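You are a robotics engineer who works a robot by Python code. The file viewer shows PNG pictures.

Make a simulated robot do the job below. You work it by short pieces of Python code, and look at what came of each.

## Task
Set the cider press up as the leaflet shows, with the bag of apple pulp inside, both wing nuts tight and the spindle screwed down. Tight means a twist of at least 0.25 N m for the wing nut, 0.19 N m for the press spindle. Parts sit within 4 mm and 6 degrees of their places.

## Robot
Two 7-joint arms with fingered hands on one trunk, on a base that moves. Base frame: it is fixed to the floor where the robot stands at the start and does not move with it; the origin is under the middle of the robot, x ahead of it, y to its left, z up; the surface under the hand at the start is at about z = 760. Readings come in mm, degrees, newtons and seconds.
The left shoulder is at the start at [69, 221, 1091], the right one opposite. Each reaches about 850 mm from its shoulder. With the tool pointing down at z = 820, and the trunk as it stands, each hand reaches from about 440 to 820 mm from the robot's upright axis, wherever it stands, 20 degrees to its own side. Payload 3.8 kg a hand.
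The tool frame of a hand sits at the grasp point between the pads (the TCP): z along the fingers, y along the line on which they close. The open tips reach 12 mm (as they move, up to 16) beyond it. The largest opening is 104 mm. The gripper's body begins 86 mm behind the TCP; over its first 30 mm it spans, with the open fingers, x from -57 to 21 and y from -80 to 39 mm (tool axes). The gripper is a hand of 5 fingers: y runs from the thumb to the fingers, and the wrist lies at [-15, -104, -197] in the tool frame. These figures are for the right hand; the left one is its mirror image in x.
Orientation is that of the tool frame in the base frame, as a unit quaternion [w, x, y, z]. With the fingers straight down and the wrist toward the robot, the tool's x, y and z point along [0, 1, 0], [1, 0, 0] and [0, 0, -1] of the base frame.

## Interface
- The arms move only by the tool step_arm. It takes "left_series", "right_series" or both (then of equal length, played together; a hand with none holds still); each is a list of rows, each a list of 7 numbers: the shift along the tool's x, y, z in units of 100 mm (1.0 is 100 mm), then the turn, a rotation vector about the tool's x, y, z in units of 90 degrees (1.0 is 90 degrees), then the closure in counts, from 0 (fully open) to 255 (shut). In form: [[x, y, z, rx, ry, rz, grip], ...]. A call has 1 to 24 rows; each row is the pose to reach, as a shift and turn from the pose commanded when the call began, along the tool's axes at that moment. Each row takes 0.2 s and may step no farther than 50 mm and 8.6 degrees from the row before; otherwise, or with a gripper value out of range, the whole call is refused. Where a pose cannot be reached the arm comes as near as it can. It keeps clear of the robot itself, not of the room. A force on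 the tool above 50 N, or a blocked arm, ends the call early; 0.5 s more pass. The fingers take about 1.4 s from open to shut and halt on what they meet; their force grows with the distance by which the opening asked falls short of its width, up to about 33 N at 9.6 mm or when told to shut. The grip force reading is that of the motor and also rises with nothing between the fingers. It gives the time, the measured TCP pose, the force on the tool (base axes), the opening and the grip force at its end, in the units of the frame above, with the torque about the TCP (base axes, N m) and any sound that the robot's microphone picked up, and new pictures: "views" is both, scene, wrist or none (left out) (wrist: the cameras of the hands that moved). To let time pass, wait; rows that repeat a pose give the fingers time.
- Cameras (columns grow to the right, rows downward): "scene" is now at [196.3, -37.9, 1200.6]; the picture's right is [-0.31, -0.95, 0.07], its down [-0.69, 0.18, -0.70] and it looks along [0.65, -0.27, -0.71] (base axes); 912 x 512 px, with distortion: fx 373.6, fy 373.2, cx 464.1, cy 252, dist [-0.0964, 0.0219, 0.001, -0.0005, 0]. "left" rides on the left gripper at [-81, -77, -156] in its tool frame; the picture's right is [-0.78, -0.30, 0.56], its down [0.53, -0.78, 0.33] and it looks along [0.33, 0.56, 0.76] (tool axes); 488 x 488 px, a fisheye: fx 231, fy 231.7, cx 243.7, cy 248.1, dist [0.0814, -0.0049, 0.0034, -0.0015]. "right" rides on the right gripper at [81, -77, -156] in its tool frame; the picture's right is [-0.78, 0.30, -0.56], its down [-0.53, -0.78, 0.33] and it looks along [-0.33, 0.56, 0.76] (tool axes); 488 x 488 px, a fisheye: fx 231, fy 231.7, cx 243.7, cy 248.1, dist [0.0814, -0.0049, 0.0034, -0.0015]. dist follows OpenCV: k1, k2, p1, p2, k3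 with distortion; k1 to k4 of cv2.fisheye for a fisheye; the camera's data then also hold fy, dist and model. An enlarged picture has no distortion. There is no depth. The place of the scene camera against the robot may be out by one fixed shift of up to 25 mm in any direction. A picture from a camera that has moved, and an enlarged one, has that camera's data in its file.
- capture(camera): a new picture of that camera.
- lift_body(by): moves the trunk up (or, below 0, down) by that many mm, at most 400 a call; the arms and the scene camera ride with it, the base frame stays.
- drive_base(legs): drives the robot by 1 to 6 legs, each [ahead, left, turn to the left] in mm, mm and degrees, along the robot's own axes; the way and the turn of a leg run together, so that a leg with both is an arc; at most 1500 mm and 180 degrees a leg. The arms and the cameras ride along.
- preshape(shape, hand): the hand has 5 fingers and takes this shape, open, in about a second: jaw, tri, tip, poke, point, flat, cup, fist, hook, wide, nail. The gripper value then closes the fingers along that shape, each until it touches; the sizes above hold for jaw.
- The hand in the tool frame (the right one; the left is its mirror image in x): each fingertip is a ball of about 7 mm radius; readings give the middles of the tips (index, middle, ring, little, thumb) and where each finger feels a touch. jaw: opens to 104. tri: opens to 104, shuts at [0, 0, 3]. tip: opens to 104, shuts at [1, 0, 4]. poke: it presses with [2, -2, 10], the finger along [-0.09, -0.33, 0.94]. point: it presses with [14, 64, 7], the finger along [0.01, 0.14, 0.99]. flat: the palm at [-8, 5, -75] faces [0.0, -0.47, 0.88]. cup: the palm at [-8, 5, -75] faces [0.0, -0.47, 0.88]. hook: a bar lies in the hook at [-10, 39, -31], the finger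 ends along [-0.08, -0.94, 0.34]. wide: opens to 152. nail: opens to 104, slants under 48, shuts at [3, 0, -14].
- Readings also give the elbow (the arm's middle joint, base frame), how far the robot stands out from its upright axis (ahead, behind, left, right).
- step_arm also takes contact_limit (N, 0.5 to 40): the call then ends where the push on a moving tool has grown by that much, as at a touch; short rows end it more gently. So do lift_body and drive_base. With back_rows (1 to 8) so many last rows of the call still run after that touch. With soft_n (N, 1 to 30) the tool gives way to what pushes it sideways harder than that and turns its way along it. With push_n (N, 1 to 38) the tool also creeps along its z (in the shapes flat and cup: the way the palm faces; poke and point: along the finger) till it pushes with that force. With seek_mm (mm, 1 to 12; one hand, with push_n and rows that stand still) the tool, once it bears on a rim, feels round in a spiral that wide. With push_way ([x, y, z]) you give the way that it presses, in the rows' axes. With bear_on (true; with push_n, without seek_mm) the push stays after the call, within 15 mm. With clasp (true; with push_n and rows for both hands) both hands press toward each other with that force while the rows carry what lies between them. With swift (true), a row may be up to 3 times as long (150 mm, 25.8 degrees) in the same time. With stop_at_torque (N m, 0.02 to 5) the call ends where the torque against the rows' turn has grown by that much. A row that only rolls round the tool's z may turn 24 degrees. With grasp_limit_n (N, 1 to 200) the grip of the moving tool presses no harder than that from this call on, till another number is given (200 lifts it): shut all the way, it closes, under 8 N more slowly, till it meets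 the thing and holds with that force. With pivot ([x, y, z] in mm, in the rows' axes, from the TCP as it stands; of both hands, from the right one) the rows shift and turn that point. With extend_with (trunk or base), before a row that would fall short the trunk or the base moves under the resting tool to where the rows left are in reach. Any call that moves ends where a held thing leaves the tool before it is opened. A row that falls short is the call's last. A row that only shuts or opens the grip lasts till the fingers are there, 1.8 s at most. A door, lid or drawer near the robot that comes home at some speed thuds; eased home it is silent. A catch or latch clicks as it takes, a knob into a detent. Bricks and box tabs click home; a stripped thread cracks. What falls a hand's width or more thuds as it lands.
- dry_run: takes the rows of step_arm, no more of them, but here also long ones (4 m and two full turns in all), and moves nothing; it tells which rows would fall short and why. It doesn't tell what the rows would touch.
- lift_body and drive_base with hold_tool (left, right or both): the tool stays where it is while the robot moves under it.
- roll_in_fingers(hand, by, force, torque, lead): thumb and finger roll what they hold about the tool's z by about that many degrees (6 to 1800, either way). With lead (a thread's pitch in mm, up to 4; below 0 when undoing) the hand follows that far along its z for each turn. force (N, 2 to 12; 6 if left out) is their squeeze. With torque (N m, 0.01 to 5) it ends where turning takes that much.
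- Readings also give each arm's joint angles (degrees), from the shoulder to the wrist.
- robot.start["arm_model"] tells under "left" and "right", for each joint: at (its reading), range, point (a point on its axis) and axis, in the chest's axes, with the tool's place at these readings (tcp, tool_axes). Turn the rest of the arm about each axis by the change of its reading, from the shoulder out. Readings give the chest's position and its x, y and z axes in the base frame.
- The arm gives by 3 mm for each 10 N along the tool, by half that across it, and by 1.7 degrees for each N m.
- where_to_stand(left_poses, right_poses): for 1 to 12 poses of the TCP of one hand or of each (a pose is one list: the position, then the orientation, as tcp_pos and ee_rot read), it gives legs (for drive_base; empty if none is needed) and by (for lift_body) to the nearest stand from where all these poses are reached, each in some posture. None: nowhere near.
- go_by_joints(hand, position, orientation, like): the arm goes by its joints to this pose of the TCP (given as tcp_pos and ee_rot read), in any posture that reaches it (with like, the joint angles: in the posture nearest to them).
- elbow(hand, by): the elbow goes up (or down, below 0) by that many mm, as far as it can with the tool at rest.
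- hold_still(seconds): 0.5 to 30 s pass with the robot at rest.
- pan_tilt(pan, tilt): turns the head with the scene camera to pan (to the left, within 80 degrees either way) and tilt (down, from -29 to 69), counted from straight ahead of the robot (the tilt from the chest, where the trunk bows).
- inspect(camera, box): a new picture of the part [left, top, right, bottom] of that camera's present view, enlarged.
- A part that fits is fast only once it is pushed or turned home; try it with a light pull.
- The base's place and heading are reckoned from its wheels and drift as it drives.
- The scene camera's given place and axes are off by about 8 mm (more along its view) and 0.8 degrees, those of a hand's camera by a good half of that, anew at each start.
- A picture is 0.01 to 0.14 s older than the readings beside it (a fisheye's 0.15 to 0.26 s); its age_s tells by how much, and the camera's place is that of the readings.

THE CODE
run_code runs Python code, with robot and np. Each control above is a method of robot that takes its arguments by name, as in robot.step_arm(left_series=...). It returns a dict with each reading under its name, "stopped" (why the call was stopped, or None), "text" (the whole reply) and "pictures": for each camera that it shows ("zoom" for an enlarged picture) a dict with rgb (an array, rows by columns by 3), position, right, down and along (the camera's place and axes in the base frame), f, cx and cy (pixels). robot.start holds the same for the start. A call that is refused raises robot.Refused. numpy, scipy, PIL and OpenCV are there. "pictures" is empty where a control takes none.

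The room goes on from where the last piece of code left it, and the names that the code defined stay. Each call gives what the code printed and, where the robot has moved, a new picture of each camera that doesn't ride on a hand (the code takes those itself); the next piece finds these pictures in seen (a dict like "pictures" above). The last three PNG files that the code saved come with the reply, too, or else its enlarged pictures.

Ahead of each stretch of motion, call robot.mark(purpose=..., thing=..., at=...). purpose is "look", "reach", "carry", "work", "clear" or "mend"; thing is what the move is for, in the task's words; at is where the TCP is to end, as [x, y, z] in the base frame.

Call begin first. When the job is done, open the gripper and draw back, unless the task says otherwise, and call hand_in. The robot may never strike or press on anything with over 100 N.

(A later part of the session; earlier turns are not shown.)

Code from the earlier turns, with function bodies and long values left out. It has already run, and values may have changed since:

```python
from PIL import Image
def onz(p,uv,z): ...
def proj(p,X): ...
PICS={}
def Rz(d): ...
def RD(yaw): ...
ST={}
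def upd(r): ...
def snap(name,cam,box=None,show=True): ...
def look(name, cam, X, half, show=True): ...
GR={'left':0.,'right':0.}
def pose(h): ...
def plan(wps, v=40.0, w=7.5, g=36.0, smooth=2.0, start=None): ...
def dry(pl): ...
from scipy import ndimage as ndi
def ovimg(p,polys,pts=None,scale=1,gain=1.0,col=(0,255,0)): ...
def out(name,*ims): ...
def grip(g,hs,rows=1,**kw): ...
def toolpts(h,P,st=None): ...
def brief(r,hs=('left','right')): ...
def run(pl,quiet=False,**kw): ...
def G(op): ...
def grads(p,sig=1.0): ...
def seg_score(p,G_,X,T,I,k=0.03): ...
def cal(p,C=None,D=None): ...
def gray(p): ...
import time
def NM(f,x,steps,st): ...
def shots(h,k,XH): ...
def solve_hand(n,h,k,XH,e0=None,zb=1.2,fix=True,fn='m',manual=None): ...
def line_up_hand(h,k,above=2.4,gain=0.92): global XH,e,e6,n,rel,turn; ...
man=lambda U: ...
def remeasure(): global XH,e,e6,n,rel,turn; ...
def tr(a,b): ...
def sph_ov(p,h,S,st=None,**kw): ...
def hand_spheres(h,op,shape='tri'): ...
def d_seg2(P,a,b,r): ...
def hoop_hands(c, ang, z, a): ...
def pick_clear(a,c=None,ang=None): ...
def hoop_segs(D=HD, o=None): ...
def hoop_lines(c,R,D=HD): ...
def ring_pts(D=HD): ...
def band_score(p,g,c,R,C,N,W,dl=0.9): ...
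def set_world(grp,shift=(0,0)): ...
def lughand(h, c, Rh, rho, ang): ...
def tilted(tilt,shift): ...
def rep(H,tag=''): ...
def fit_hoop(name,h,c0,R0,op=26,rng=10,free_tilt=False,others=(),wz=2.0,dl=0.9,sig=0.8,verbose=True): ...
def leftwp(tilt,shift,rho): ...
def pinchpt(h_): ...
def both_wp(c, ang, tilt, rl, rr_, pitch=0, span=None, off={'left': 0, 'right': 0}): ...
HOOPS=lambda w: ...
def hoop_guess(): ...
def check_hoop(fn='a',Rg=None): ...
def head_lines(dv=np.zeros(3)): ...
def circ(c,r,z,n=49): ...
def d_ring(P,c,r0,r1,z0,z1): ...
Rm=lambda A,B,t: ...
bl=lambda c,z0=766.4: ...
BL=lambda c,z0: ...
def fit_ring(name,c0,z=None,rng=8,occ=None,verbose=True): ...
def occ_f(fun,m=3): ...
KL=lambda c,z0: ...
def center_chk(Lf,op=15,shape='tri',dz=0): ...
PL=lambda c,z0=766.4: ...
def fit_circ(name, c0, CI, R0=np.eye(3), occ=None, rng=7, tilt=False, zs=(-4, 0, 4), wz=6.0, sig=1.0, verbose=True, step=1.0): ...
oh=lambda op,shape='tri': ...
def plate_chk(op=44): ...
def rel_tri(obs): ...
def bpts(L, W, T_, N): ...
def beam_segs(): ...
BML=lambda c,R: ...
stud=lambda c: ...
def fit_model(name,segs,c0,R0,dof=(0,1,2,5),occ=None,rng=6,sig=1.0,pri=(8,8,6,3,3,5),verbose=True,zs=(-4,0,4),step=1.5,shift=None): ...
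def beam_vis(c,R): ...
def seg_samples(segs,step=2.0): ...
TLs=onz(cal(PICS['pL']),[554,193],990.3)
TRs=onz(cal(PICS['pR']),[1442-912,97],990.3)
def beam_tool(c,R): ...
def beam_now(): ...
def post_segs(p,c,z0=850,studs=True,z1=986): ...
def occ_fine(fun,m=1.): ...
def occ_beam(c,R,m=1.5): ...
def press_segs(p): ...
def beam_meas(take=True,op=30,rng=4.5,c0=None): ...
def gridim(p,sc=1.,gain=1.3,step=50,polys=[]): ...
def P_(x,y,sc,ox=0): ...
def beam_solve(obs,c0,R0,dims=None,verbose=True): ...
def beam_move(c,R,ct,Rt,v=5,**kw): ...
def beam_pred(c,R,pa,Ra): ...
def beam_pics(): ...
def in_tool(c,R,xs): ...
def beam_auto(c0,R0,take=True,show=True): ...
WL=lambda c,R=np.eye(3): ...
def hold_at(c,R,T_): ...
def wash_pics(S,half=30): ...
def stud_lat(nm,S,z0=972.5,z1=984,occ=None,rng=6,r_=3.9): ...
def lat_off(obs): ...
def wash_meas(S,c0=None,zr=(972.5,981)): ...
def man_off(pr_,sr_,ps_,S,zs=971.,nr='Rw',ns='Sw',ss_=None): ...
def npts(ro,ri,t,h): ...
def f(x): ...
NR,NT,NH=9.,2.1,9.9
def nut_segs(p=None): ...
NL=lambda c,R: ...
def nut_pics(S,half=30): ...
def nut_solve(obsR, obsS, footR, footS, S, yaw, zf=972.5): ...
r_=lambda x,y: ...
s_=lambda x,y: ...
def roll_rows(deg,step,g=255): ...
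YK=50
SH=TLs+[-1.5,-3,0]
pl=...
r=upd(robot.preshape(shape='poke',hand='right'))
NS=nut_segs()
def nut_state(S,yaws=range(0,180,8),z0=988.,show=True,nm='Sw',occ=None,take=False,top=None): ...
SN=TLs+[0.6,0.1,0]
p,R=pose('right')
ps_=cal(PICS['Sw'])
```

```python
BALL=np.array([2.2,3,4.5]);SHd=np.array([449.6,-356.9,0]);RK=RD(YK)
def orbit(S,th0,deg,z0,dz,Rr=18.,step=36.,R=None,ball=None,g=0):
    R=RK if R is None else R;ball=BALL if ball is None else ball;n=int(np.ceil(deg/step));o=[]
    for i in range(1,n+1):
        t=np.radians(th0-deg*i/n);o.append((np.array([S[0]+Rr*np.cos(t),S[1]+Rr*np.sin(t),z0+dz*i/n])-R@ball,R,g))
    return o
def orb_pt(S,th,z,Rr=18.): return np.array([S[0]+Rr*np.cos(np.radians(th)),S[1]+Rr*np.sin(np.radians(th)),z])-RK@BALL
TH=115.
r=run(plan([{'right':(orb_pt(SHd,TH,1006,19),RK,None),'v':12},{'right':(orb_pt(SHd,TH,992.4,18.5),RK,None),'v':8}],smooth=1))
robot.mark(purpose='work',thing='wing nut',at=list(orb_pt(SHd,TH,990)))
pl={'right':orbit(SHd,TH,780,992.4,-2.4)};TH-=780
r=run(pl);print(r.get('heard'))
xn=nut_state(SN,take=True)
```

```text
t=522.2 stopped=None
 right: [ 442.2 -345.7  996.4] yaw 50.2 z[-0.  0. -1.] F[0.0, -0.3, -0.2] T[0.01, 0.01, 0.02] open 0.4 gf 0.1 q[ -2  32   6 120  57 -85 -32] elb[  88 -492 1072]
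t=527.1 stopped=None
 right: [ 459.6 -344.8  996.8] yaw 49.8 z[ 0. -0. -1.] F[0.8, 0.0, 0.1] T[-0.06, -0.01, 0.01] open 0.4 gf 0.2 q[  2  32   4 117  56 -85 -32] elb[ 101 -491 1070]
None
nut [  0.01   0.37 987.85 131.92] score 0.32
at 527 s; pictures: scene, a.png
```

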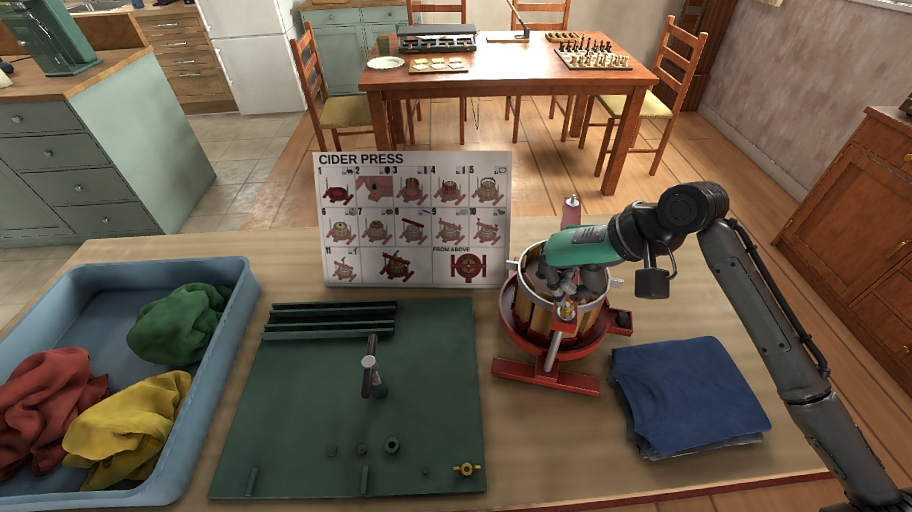

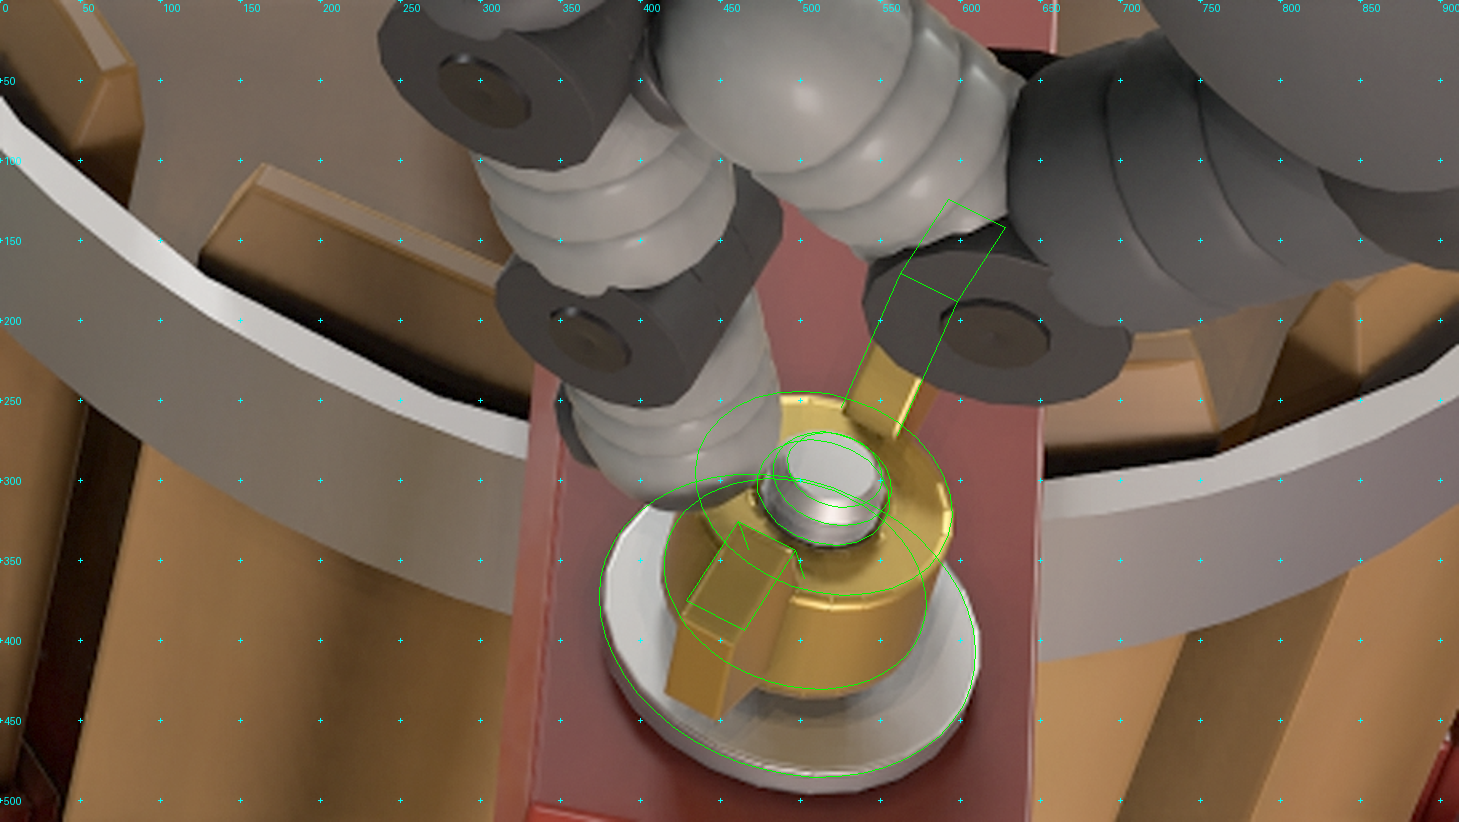

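```python
ps_=cal(PICS['Sw']);p,R=pose('right');b=p+R@BALL;print(b,ST['chest position'])
for z in(991,993,995): q=onz(ps_,P_(682,420,1.6),z)-SN;print(z,q,np.hypot(*q[:2]),np.degrees(np.arctan2(q[1],q[0])))
pp_=cal(PICS['pR']);v=pp_['position']-TRs;v[2]=0;v/=np.linalg.norm(v);n=np.array([-v[1],v[0],0]);z=np.arange(974,987,0.05);g=gray(pp_)
for a_ in(-60,-30,0,30,60):
    X=np.r_[TRs[:2],0]+3.8*(np.cos(np.radians(a_))*v+np.sin(np.radians(a_))*n)+np.outer(z,[0,0,1]);s=ndi.map_coordinates(g,proj(pp_,X)[:,::-1].T,order=1);s=s-ndi.gaussian_filter1d(s,25)
    ps=np.arange(0.8,2.5,0.01);print(a_,ps[np.argmax([abs((s*np.exp(2j*np.pi*z/p_)).sum()) for p_ in ps])])
```

```text
[ 459.87 -341.1   992.29] [15.1, -116.8, 1317.4]
991 [5.81 8.92 0.7 ] 10.642098895378757 56.942381761679094
993 [4.45 9.86 2.7 ] 10.818287173562238 65.68856103474708
995 [ 3.1 10.8  4.7] 11.235370205259523 73.96957242334281
-60 1.2500000000000004
-30 1.4800000000000006
0 1.2500000000000004
30 1.2600000000000005
60 1.2500000000000004
at 527 s; pictures: none, as the robot has not moved
```

```python
print(ST['right_fingertips'],ST.get('right_touch'),ST['right_tcp_pos']);print(r['text'])
b=look('Sb','scene',SN+[0,0,15],80,False);a=snap('Rb','right',[120,180,320,380],False)
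tp=toolpts('right',ST['right_fingertips'])
out('a',ovimg(cal(b),stud(SN)[:2],pts=np.r_[tp,[p+R@BALL]],gain=1.3,scale=1.3),ovimg(cal(a),stud(SN)[:2],pts=np.r_[tp,[p+R@BALL]],gain=1.3,scale=1.3))
```

```text
[[2.5, -4.2, 1.4], [-8.8, -4.1, -47.2], [-25.8, -7.5, -55.0], [-37.7, -9.0, -60.9], [6.0, -3.5, -41.3]] [[4.7, 5.9, 3.6], [-8.1, 7.6, 4.0], None, None, [-0.8, -8.5, 2.9]] [459.6, -344.8, 996.8]
time_s: 527.1
left_tcp_pos: [403.3, 380.2, 1151.0]
left_ee_rot: [-0.002, 0.575, 0.818, -0.003]
left_force: [-0.4, 0.6, 0.5]
left_ft_torque: [-0.05, 0.03, 0.02]
left_opening: 22.3
left_grip_force: 0.1
left_shape: tip
left_fingertips: [[0.2, 17.6, 4.4], [8.9, -4.3, -46.8], [24.8, -7.7, -55.5], [36.6, -9.5, -62.4], [0.7, -18.8, 2.8]]
left_joint angles: [45.1, 116.0, -50.2, 120.6, 82.2, -47.4, 38.4]
left_elbow: [-24.3, 373.8, 1403.1]
right_tcp_pos: [459.6, -344.8, 996.8]
right_ee_rot: [0.002, 0.344, 0.939, -0.001]
right_force: [0.8, 0.0, 0.1]
right_ft_torque: [-0.06, -0.01, 0.01]
right_opening: 0.4
right_grip_force: 0.2
right_shape: poke
right_fingertips: [[2.5, -4.2, 1.4], [-8.8, -4.1, -47.2], [-25.8, -7.5, -55.0], [-37.7, -9.0, -60.9], [6.0, -3.5, -41.3]]
right_joint angles: [2.0, 31.8, 3.9, 117.2, 56.3, -84.8, -31.9]
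right_elbow: [100.6, -491.1, 1070.3]
right joints allow a turn about the tool's z of: [130.0, -170.0]
trunk travel left (down, up): [-388.0, 69.0]
robot x, y, heading: [43.7, -119.4, 1.9]
stands out: [471.0, 351.0, 560.0, 445.0]
chest position: [15.1, -116.8, 1317.4]
chest axes: [[0.9993, 0.0334, -0.0137], [-0.0334, 0.9994, -0.0011], [0.0137, 0.0016, 0.9999]]
head pan, tilt: [-14.0, 44.1]
at 527 s; pictures: a.png
```

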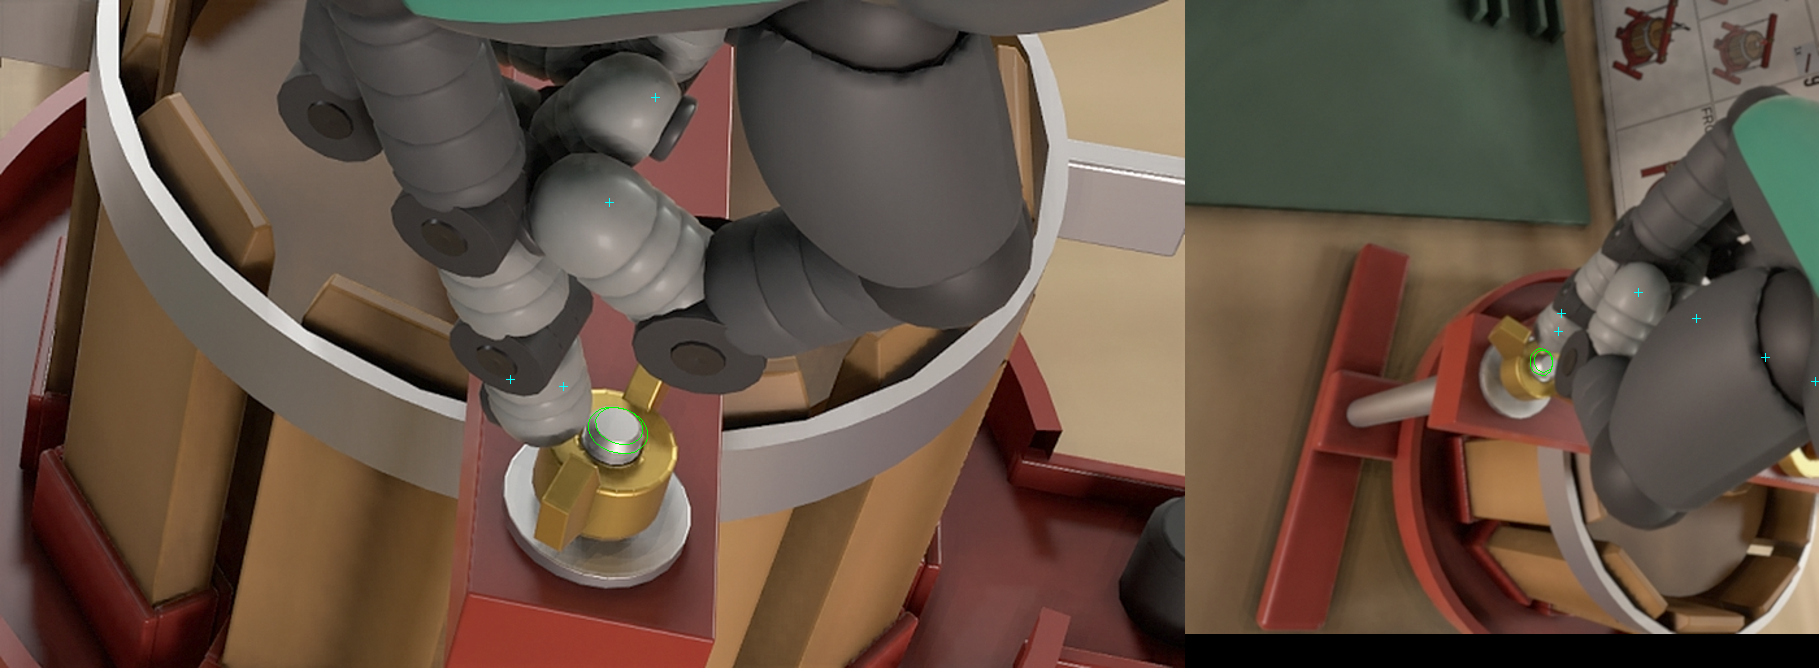

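```python
BALL=np.array([2.4,-4.6,3.4]);TH=45.
pl={'right':[(orb_pt(SHd,TH,991.5,17.5),RK,0)]+orbit(SHd,TH,780,990.4,-2.4,Rr=17.8)};TH-=780
r=run(pl);print(r.get('heard'),ST['right_fingertips'][0])
xn=nut_state(SN,take=True,yaws=range(0,180,6))
```

```text
t=532.2 stopped=None
 right: [ 471.3 -359.7  988.7] yaw 50.4 z[ 0.  0. -1.] F[0.5, 1.9, 0.5] T[-0.01, 0.03, 0.0] open 0.4 gf 0.0 q[  3  33   4 113  58 -84 -35] elb[ 109 -498 1075]
 {'right_touch': [[-0.2, -3.6, 4.3], None, None, None, None]}
None [2.7, 3.0, 3.7]
nut [  0.08   0.18 984.49 156.76] score 0.40
at 532 s; pictures: scene, a.png
```

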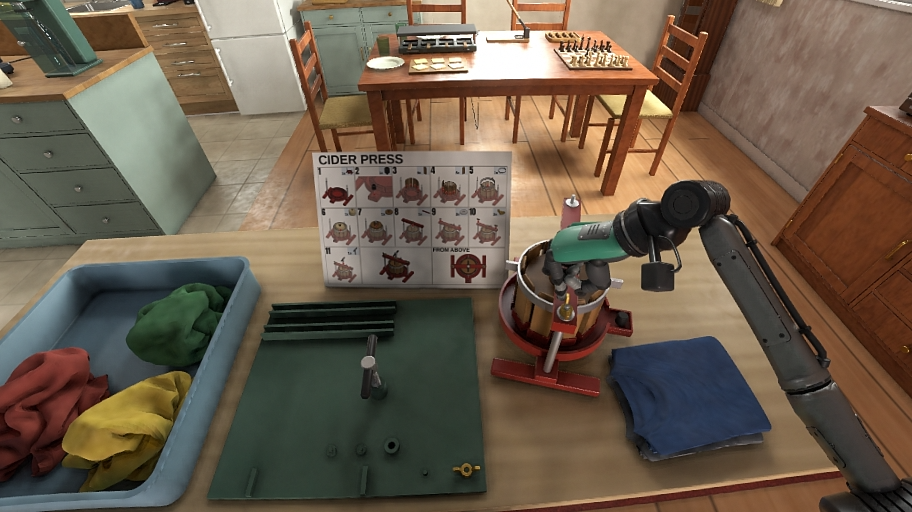

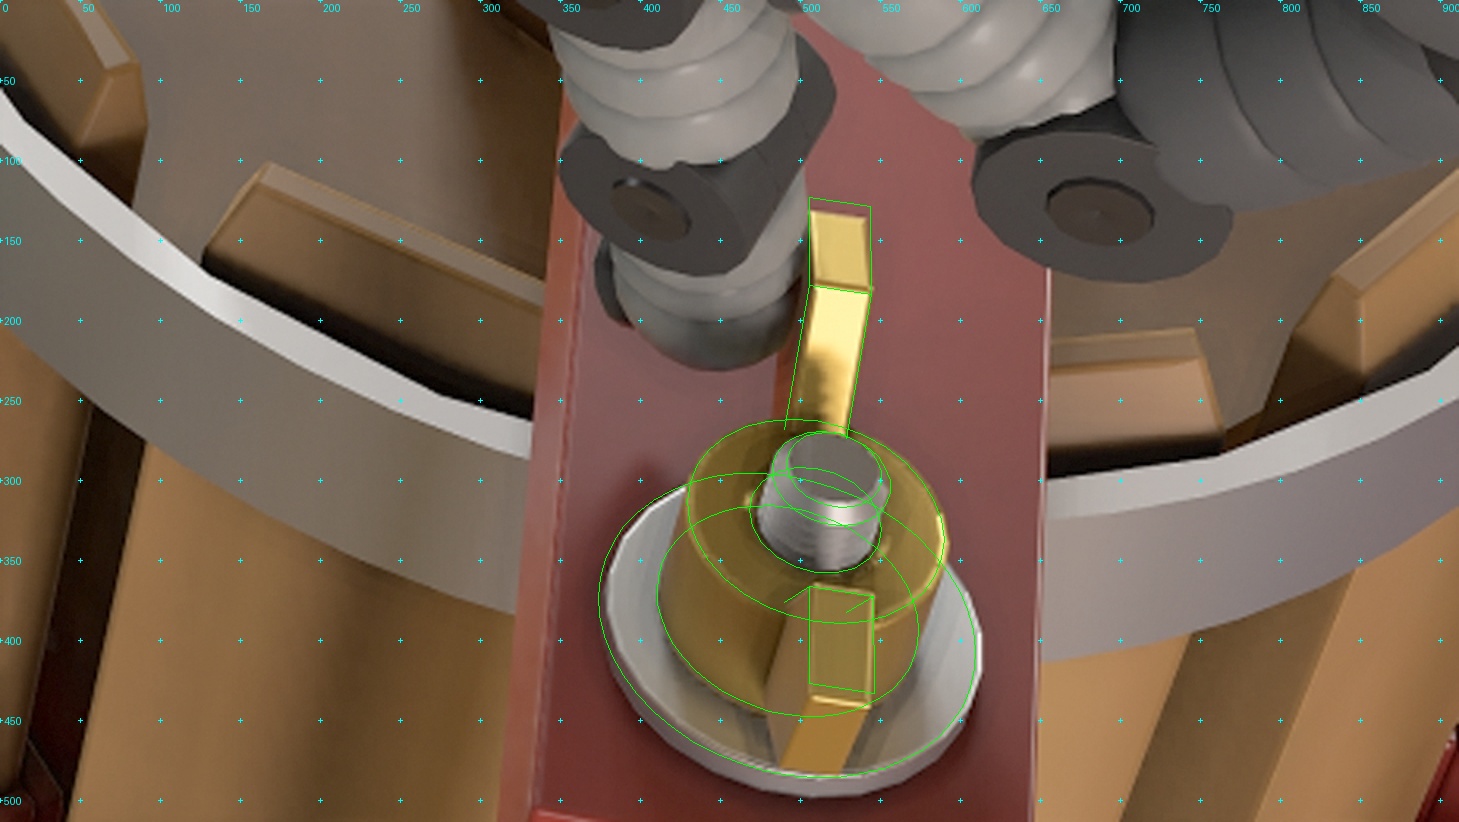

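```python
BALL=np.array([2.5,-1.5,3.6])
pl={'right':orbit(SHd,TH,540,987.8,-1.2,Rr=17.3,step=24)}
r=run(pl,contact_limit=5);print(r.get('heard'),ST['right_fingertips'][0])
xn=nut_state(SN,take=True,yaws=range(0,180,6))
```

```text
t=534.8 stopped=stopped in row 7 (right hand): the force on the tool changed by as much as was asked; the commanded pose now lies on the row's line, as far along as the tool got
 right: [ 439.6 -370.1  992.3] yaw 49.6 z[-0. -0. -1.] F[-0.7, 0.3, 0.5] T[-0.02, 0.02, 0.0] open 0.4 gf 0.1 q[ -4  34  10 120  60 -84 -34] elb[  79 -504 1074]
None [2.0, -3.3, 1.7]
nut [  0.05   0.09 984.31   7.61] score 0.45
at 535 s; pictures: scene, a.png
```

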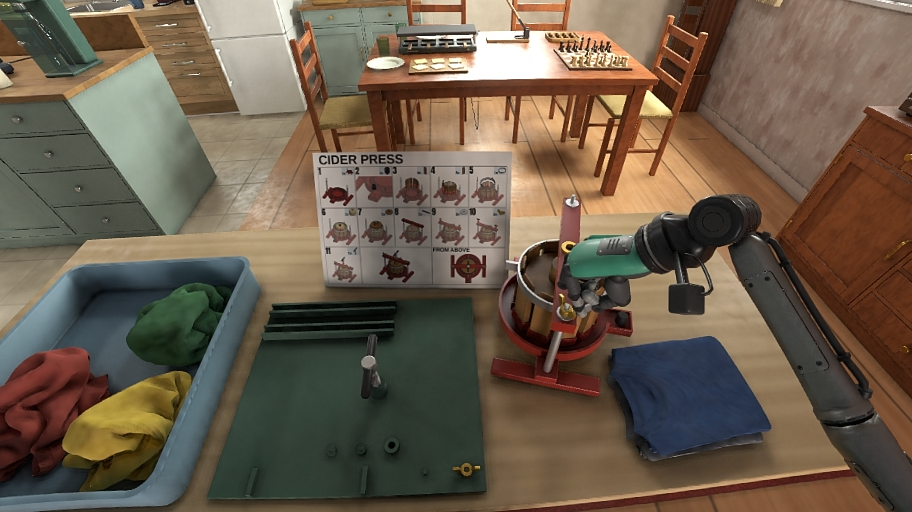

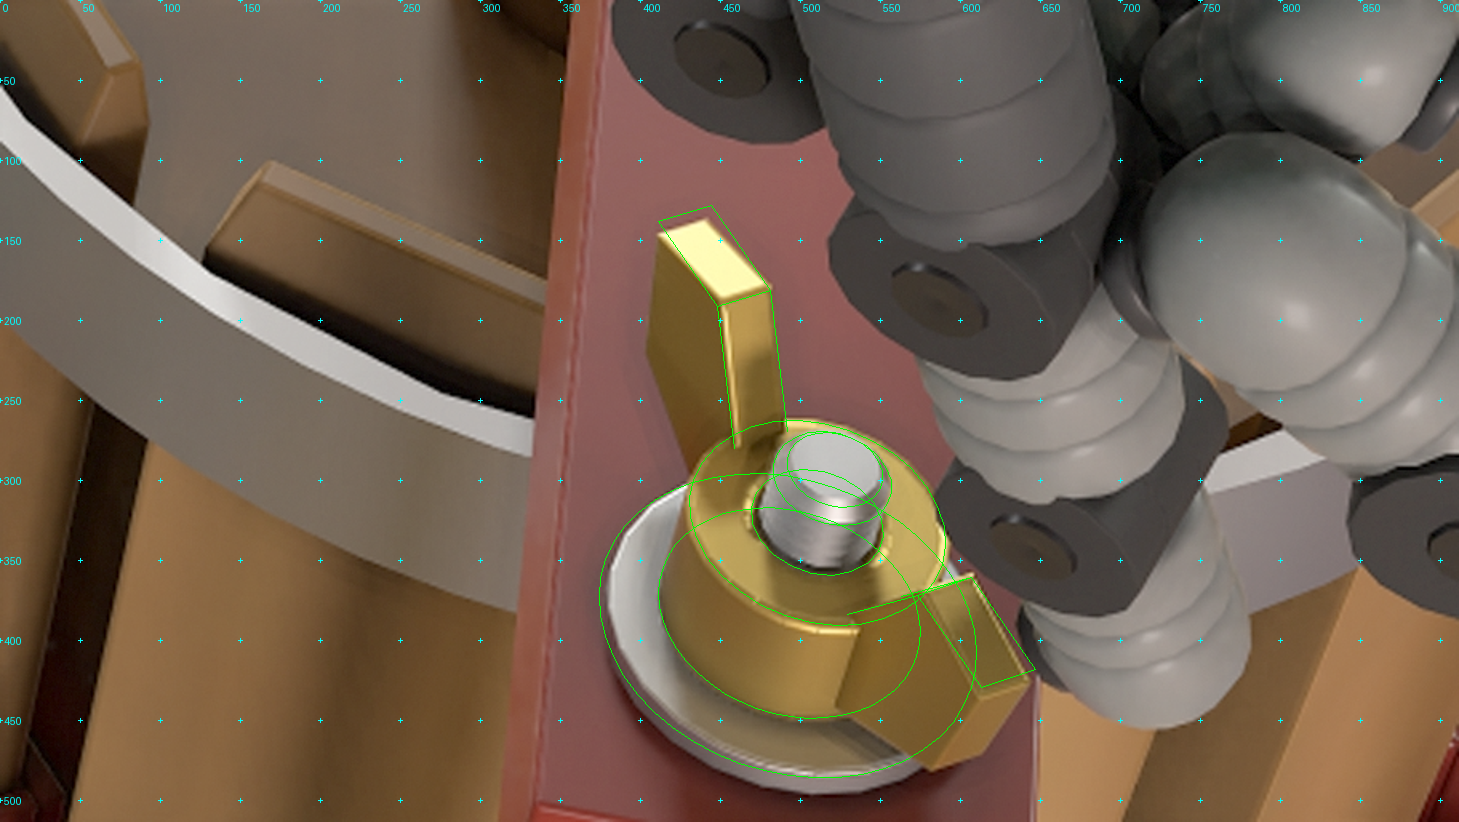

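```python
p,R=pose('right');YT=100;TT=np.array([-1.1,-0.3,0]);C_=np.array([448.6,-356.7,0])
robot.mark(purpose='reach',thing='wing nut',at=list(C_+[0,0,985]))
pl=plan([{'right':(p+[0,-1,18],RD(YK+4),None),'v':14},{'right':(hold_at(C_+[0,0,1018],RD(YT),TT),RD(YT),None)}]);r=run(pl)
r=upd(robot.preshape(shape='tri',hand='right'));GR['right']=0
r=run(plan([{'right':(hold_at(C_+[0,0,1006],RD(YT),TT),RD(YT),G(46))},{'right':(hold_at(C_+[0,0,992],RD(YT),TT),RD(YT),G(34)),'v':7}],g=34))
def nut_hand(c0,yaw,op=34,show=True):
    time.sleep(0.3);a=look('Rb','right',c0,36,False);p,R=pose('right')
    cn,Rn=fit_model('Rb',NS,c0,Rz(yaw),occ=oh(op),rng=5,step=1.,zs=(0,),pri=(8,8,1.5,3,3,5));print('in tool',np.round((cn-p)@R,1),'wing heading %.1f'%np.degrees(np.arctan2(Rn[1,0],Rn[0,0])))
    if show: out('a',ovimg(cal(a),NL(cn,Rn),gain=1.4,scale=1.7))
    return cn,Rn
cn,Rn=nut_hand(C_+[0,0,983.5],7.6)
```

```text
t=537.3 stopped=None
 right: [ 445.9 -356.2 1018. ] yaw 100.1 z[ 0.    0.01 -1.  ] F[0.4, 0.6, 0.0] T[-0.04, 0.02, 0.02] open 0.4 gf 0.2 q[  21   45  -12  100   87 -100  -72] elb[ 170 -538 1129]
t=540.7 stopped=None
 right: [ 448.1 -355.9  991.6] yaw 100.1 z[-0.   -0.01 -1.  ] F[-0.2, 0.1, 0.4] T[-0.03, -0.02, -0.01] open 31.1 gf 0.2 q[ 20  44 -14  98  84 -98 -75] elb[ 169 -531 1125]
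Rb fit [ 2.23 -1.6   0.45  0.43] -> [ 450.8 -358.3  984. ] score 0.46 [86]
in tool [-2.3 -2.8  7.7] wing heading 8.0
at 541 s; pictures: scene, a.png
```

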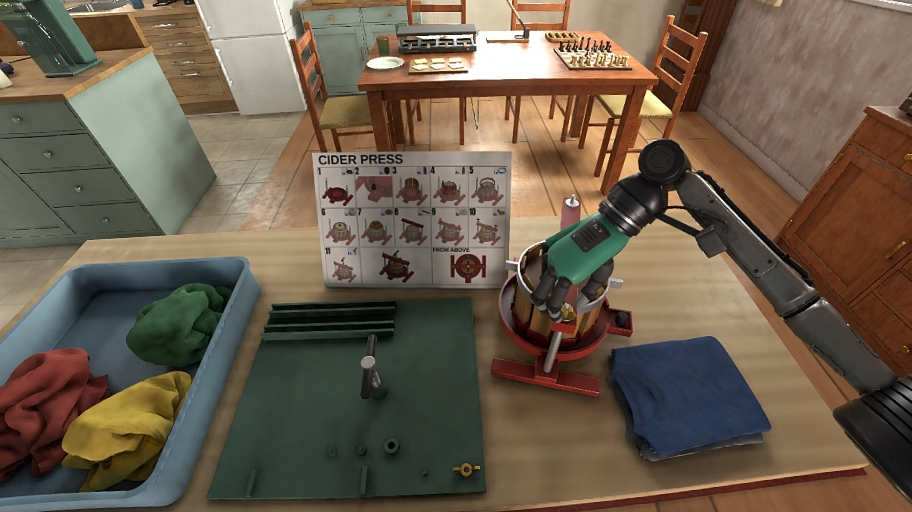

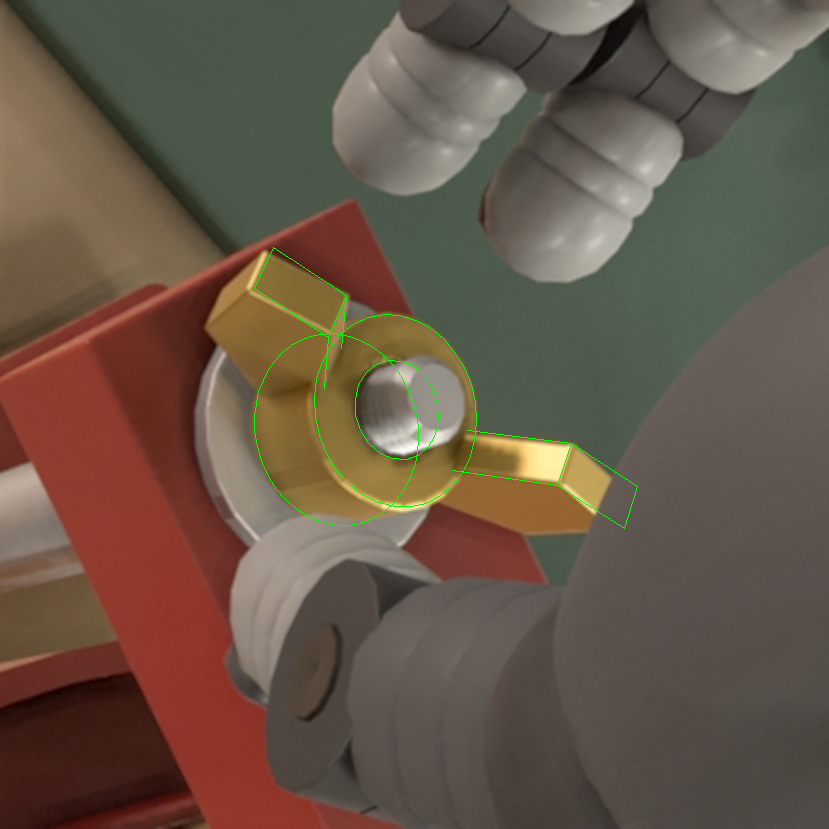

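```python
T=hold_at(cn,RD(YT),np.array([-0.8,-0.8,1.2]))
r=run(plan([{'right':(T,RD(YT),None)}],v=3,smooth=1))
robot.mark(purpose='work',thing='wing nut',at=list(T))
r=grip(255,['right'],rows=2,grasp_limit_n=20);print(ST['right_fingertips'])
time.sleep(0.3);a=look('Rb','right',cn,30,False)
r=upd(robot.step_arm(right_series=roll_rows(60,2.5),soft_n=6,pivot=[-0.8,-0.5,3],stop_at_torque=0.3,views='none'));brief(r,['right']);print(ST['right_fingertips'],r.get('heard'))
time.sleep(0.3);a2=look('Rb2','right',cn,30,False);b=look('Sw','scene',SN,50,False)
out('a',ovimg(a,[],gain=1.5,scale=1.2),ovimg(a2,[],gain=1.5,scale=1.2),ovimg(b,[],gain=1.4,scale=0.8))
```

```text
t=541.7 stopped=None
 right: [ 448.7 -357.9  984.8] yaw 100.1 z[-0.  0. -1.] F[0.7, 0.1, -0.2] T[-0.02, 0.0, -0.01] open 32.3 gf 0.0 q[ 20  44 -14  97  84 -97 -76] elb[ 165 -529 1123]
t=543.6 stopped=None
 right: [ 448.4 -358.3  984.9] yaw 100.1 z[-0.  0. -1.] F[-1.9, -1.3, 0.1] T[0.03, 0.01, 0.08] open 7.6 gf 19.9 q[ 20  44 -14  97  84 -97 -76] elb[ 165 -529 1123]
 {'left_mean force': [-0.09, 0.27, -0.26], 'right_mean force': [-0.59, -0.09, 0.11], 'right_touch': [[4.9, 6.7, 4.3], [-7.8, 7.2, 4.0], None, None, [-0.8, -8.3, 2.6]]}
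[[8.0, 9.4, 4.2], [-9.8, 10.5, 4.0], [-25.2, -6.7, -60.7], [-35.7, -7.5, -67.3], [1.2, -12.2, 2.0]]
t=549.2 stopped=None
 right: [ 448.5 -356.7  985.3] yaw 40.1 z[ 0.  0. -1.] F[1.3, -0.3, -0.2] T[-0.01, -0.06, 0.08] open 6.0 gf 19.3 q[ -5  42   2 121  56 -73 -18] elb[  76 -534 1099]
 {'right_touch': [[5.0, 7.0, 3.0], [-4.7, 9.7, 10.1], None, None, [0.0, -6.7, 3.2]]}
[[8.0, 9.4, 4.2], [-8.4, 11.8, 5.4], [-24.8, -3.1, -64.4], [-37.6, -6.1, -69.7], [-0.6, -12.0, 3.0]] None
at 549 s; pictures: scene, a.png
```

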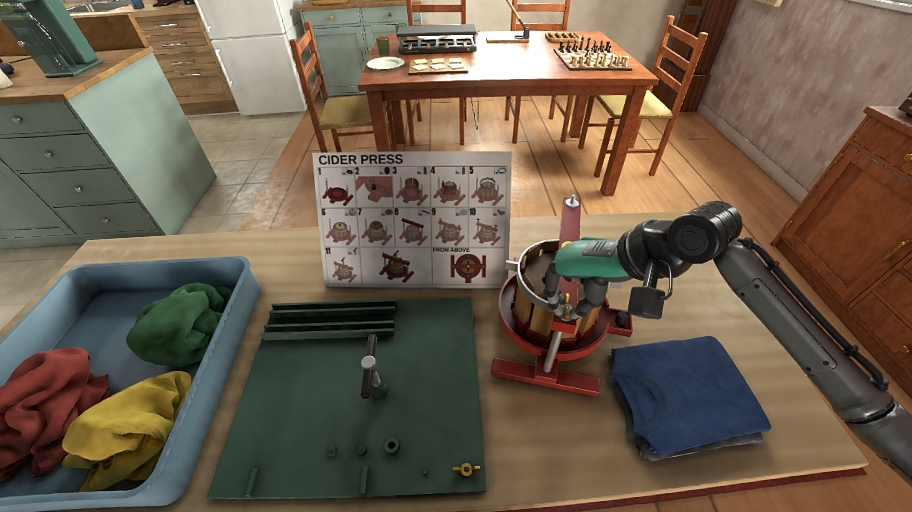

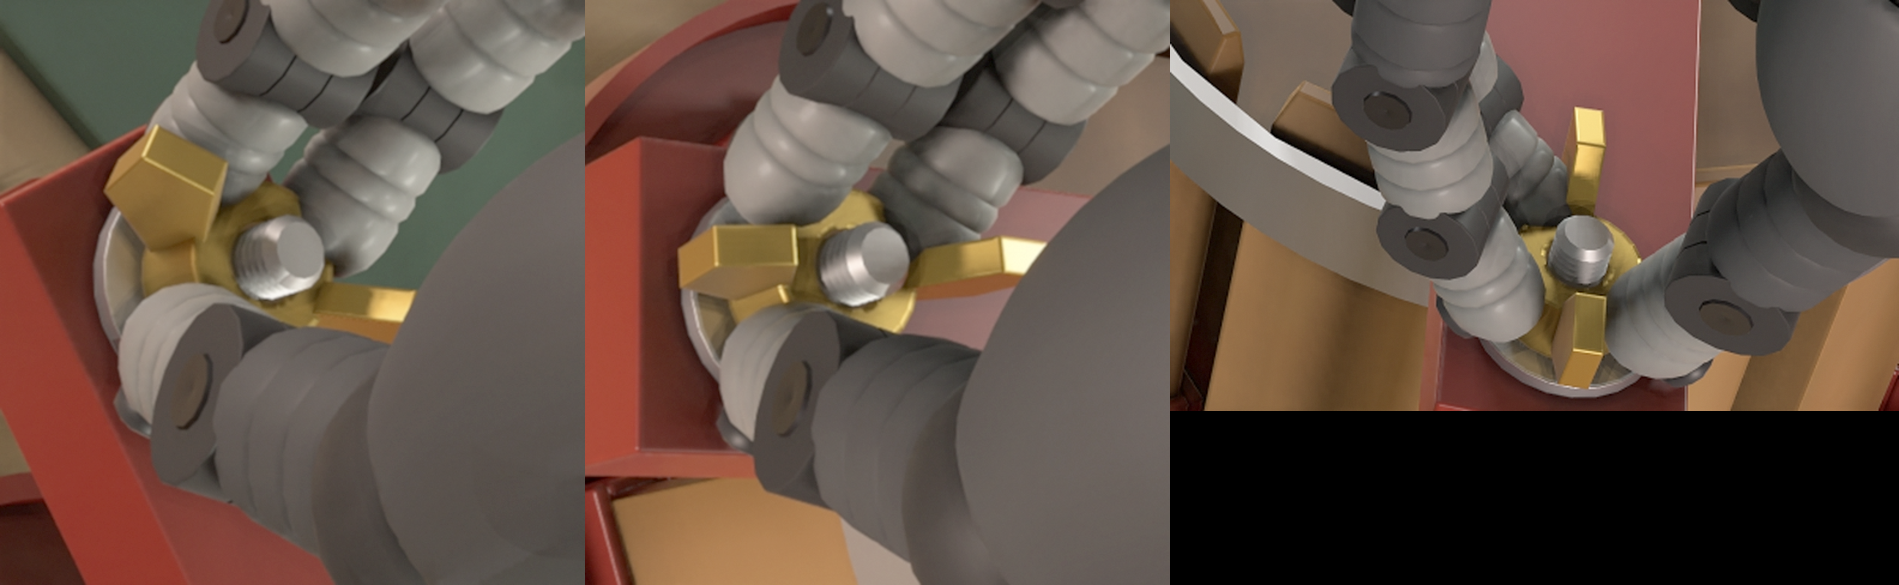

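```python
r=grip(255,['right'],rows=2,grasp_limit_n=30);print(ST['right_fingertips'])
def tight(deg,step,tq,S=SN,soft=8):
    r=upd(robot.step_arm(right_series=roll_rows(deg,step),pivot=[-0.8,-0.5,3],stop_at_torque=tq,views='none',**({'soft_n':soft} if soft else {})));brief(r,['right']);print(ST['right_fingertips'],r.get('heard'))
    time.sleep(0.3);a2=look('Rb2','right',pose('right')[0],30,False);b=look('Sw','scene',S,50,False)
    out('a',ovimg(a2,[],gain=1.5,scale=1.3),ovimg(b,[],gain=1.4,scale=1.2));return r
r=tight(40,2.5,0.25)
```

```text
t=549.9 stopped=None
 right: [ 450.7 -356.9  984.5] yaw 40.1 z[ 0.  0. -1.] F[-0.9, -1.4, -0.4] T[0.07, -0.12, 0.06] open 4.3 gf 29.7 q[ -6  42   2 121  56 -73 -18] elb[  75 -533 1100]
 {'left_mean force': [-0.05, 0.09, -0.3], 'right_mean force': [0.62, -1.12, 0.19], 'right_touch': [[9.3, 3.9, 3.5], [-6.3, 8.0, 8.7], None, None, [1.2, -6.9, 3.3]]}
[[11.9, 6.9, 2.8], [-7.9, 11.3, 4.1], [-24.8, -3.1, -64.4], [-37.6, -6.1, -69.7], [0.8, -12.3, 2.8]]
t=554.0 stopped=None
 right: [ 447.5 -350.9  986.3] yaw 0.5 z[-0.    0.01 -1.  ] F[-6.2, 7.6, -0.1] T[-0.04, -0.13, 0.08] open 6.0 gf 29.9 q[ -8  31  -2 131  19 -81  23] elb[  61 -486 1064]
 {'right_touch': [[3.0, 2.6, 3.7], [-7.0, 11.8, 11.9], None, None, [-0.4, -5.5, 1.7]]}
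[[7.2, 0.9, -0.2], [-8.4, 14.7, 5.0], [-24.8, -3.1, -64.4], [-37.6, -6.1, -69.7], [-0.1, -8.7, 2.0]] None
at 555 s; pictures: scene, a.png
```

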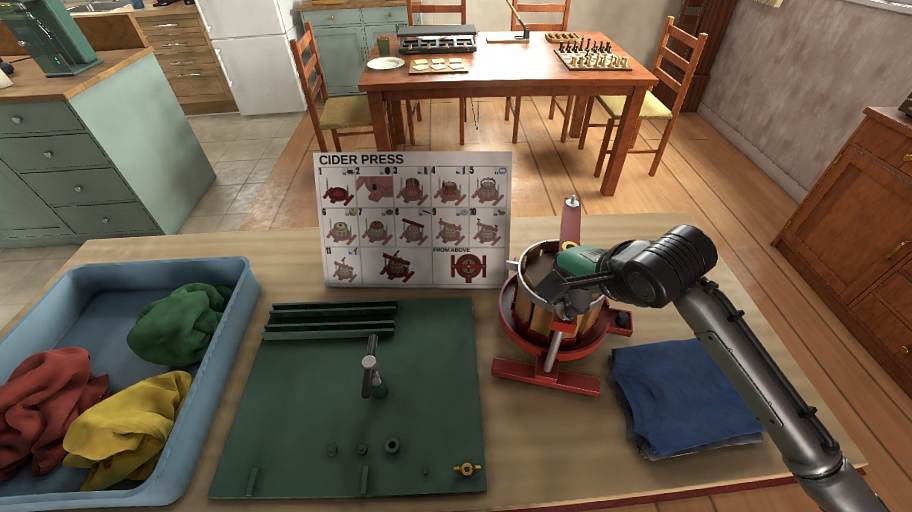

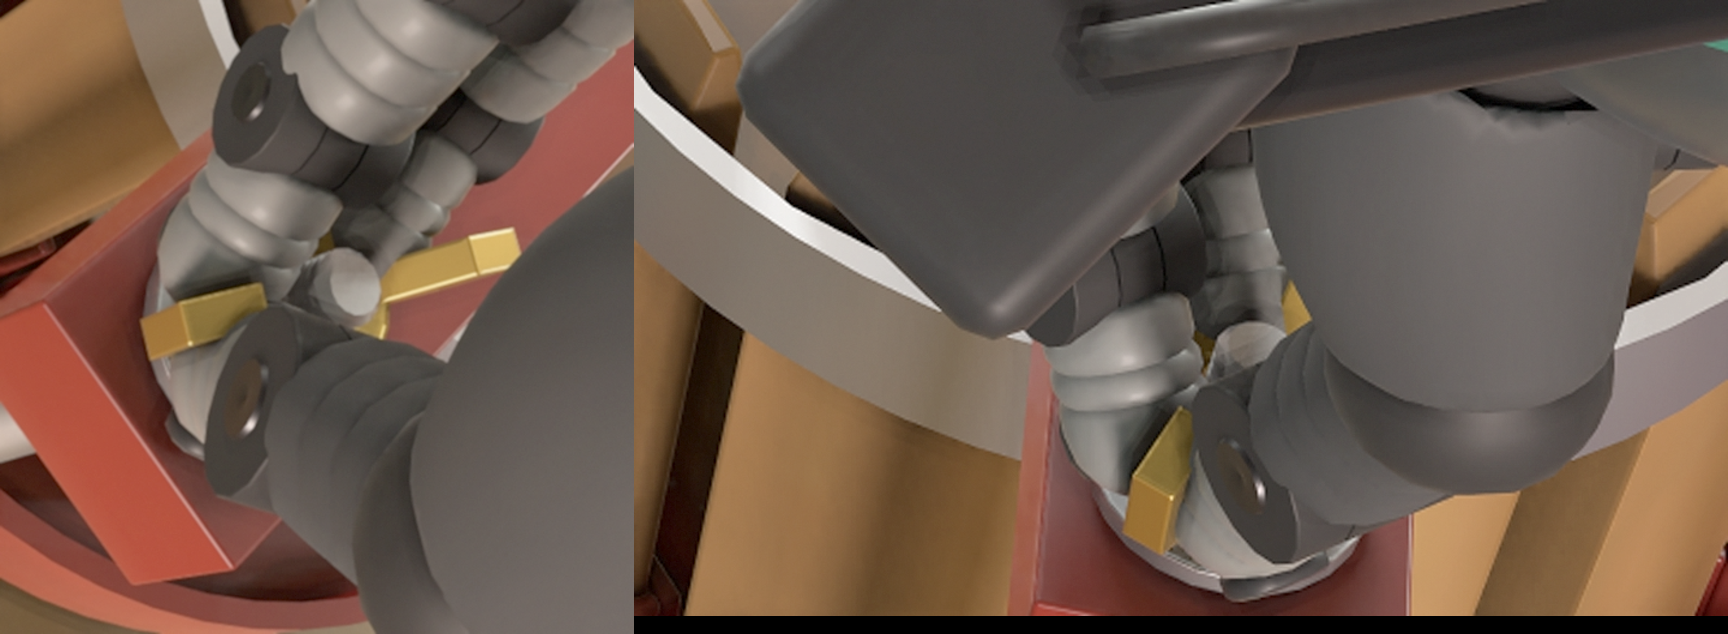

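```python
robot.mark(purpose='mend',thing='wing nut',at=list(C_+[0,0,990]))
r=grip(G(42),['right'])
p,R=pose('right');JT=np.array([-14.5,0,0]);YT=45
pl=plan([{'right':(np.r_[C_[:2]+[1,2],1008],RD(2),None),'v':12},{'right':(hold_at(C_+[0,0,1016],RD(YT),JT),RD(YT),None)}]);r=run(pl)
r=upd(robot.preshape(shape='jaw',hand='right'));GR['right']=0;print(ST['right_fingertips'])
xn=nut_state(SN,take=True,yaws=range(0,180,6));im1=np.array(Image.open('a.png'))
cn,Rn=nut_hand(C_+[0,0,983],xn[3],op=104);im2=np.array(Image.open('a.png'));out('a',im1[:,300:1300],im2)
```

```text
t=557.7 stopped=None
 right: [ 447.5 -350.7  986.2] yaw 0.3 z[ 0.01  0.01 -1.  ] F[0.2, 0.2, -0.2] T[-0.02, 0.02, 0.04] open 41.8 gf 0.0 q[ -9  30  -2 131  18 -80  23] elb[  55 -484 1063]
 {'left_mean force': [-0.06, -0.17, 0.18], 'right_mean force': [-0.43, 0.06, 0.41]}
t=560.1 stopped=None
 right: [ 441.4 -352.7 1014.7] yaw 44.5 z[-0.02 -0.01 -1.  ] F[0.4, 0.1, 0.2] T[0.02, 0.02, -0.01] open 41.7 gf 0.0 q[ -2  43   3 123  60 -79 -20] elb[  92 -537 1104]
[[6.1, 58.1, 3.3], [-11.0, 57.8, 4.2], [-26.9, 49.5, 1.6], [-42.8, 47.2, -13.5], [-0.6, -58.2, 1.9]]
nut [  0.05  -0.06 984.02 128.98] score 0.41
Rb fit [ 1.12 -0.77  0.27 -0.54] -> [ 449.7 -357.5  983.3] score 0.46 [96]
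in tool [-9.7  3.  31.3] wing heading 128.4
at 561 s; pictures: scene, a.png
```

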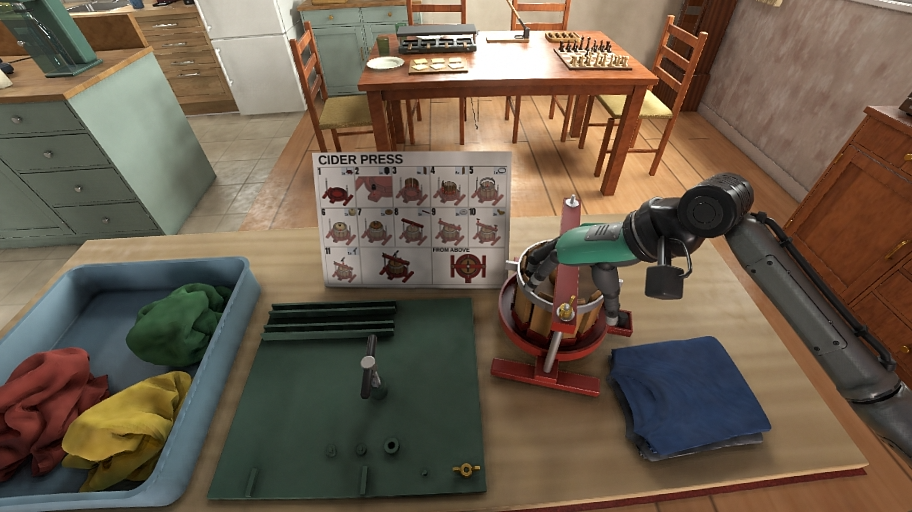

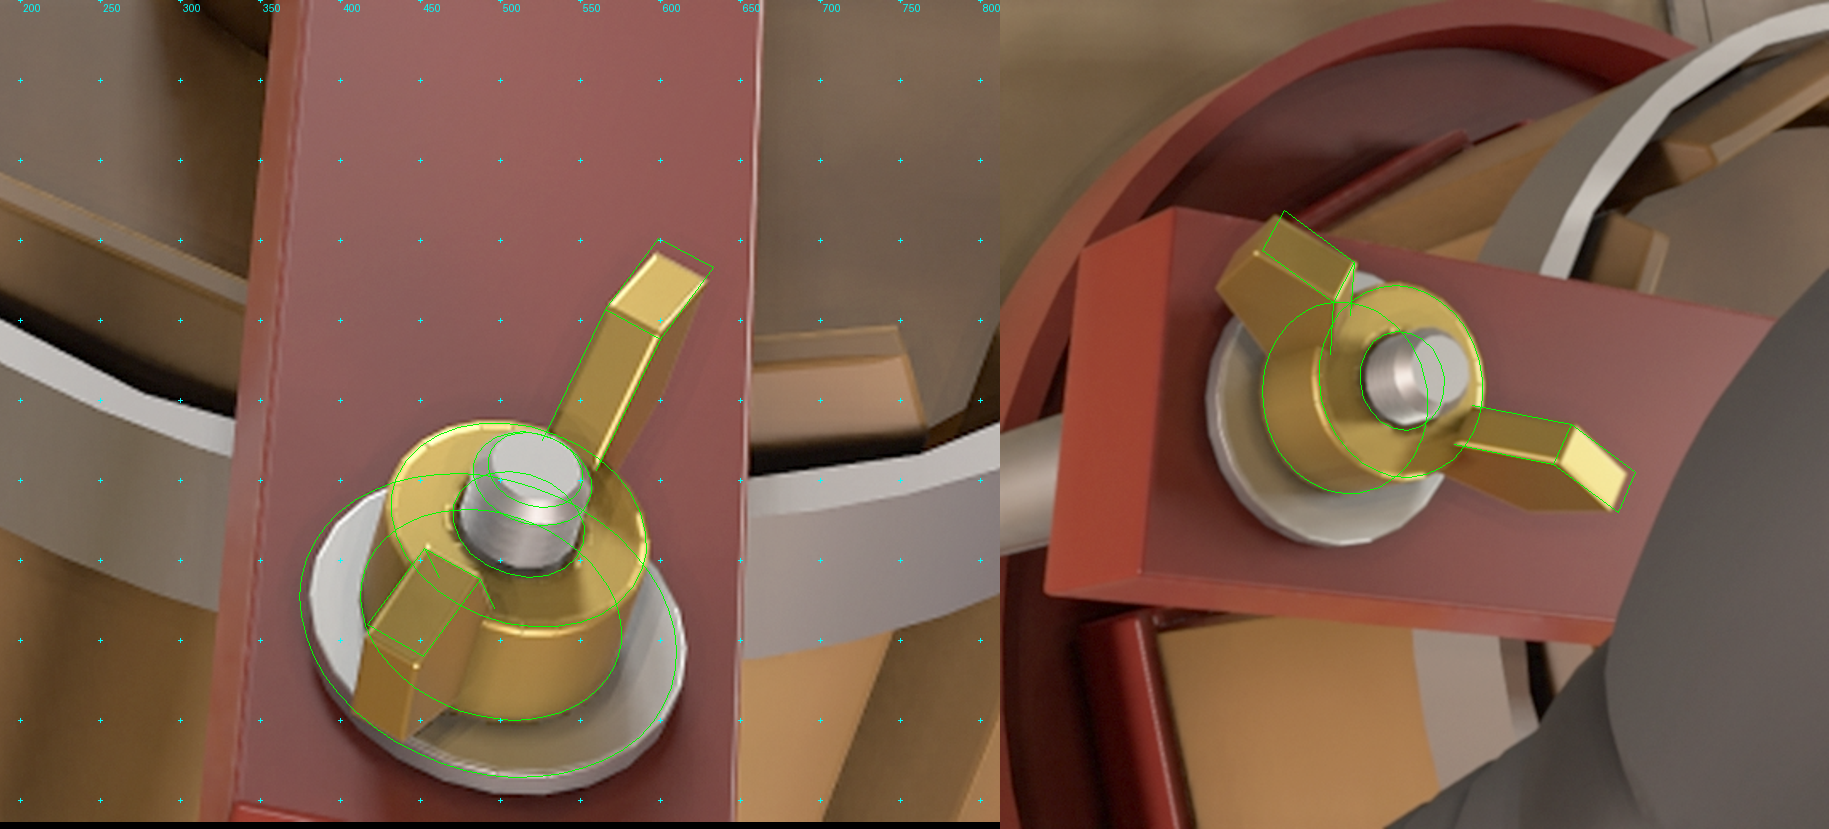

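```python
YT=38.6;JT=np.array([-14.5,0,5.2]);T=hold_at(cn,RD(YT),JT)
r=run(plan([{'right':(T+[0,0,16],RD(YT),G(50))},{'right':(T+[0,0,8],RD(YT),G(30)),'v':6},{'right':(T,RD(YT),G(26)),'v':4}],g=34))
cn,Rn=nut_hand(cn,128.6,op=26);print(ST['right_fingertips'])
```

```text
t=563.9 stopped=None
 right: [ 439.7 -345.6  988.8] yaw 38.5 z[-0. -0. -1.] F[-1.1, -0.5, 0.5] T[-0.03, -0.01, -0.01] open 28.1 gf 0.1 q[ -7  40   2 124  53 -74 -15] elb[  70 -528 1095]
Rb fit [ 1.1   0.46 -0.38  1.12] -> [ 450.8 -357.   982.9] score 0.48 [42]
in tool [-15.8   1.6   5.9] wing heading 129.7
[[5.7, 19.4, 4.1], [-10.5, 20.6, 3.9], [-26.9, 20.9, 0.3], [-42.4, 23.0, -11.7], [0.6, -21.4, 1.9]]
at 564 s; pictures: scene, a.png
```

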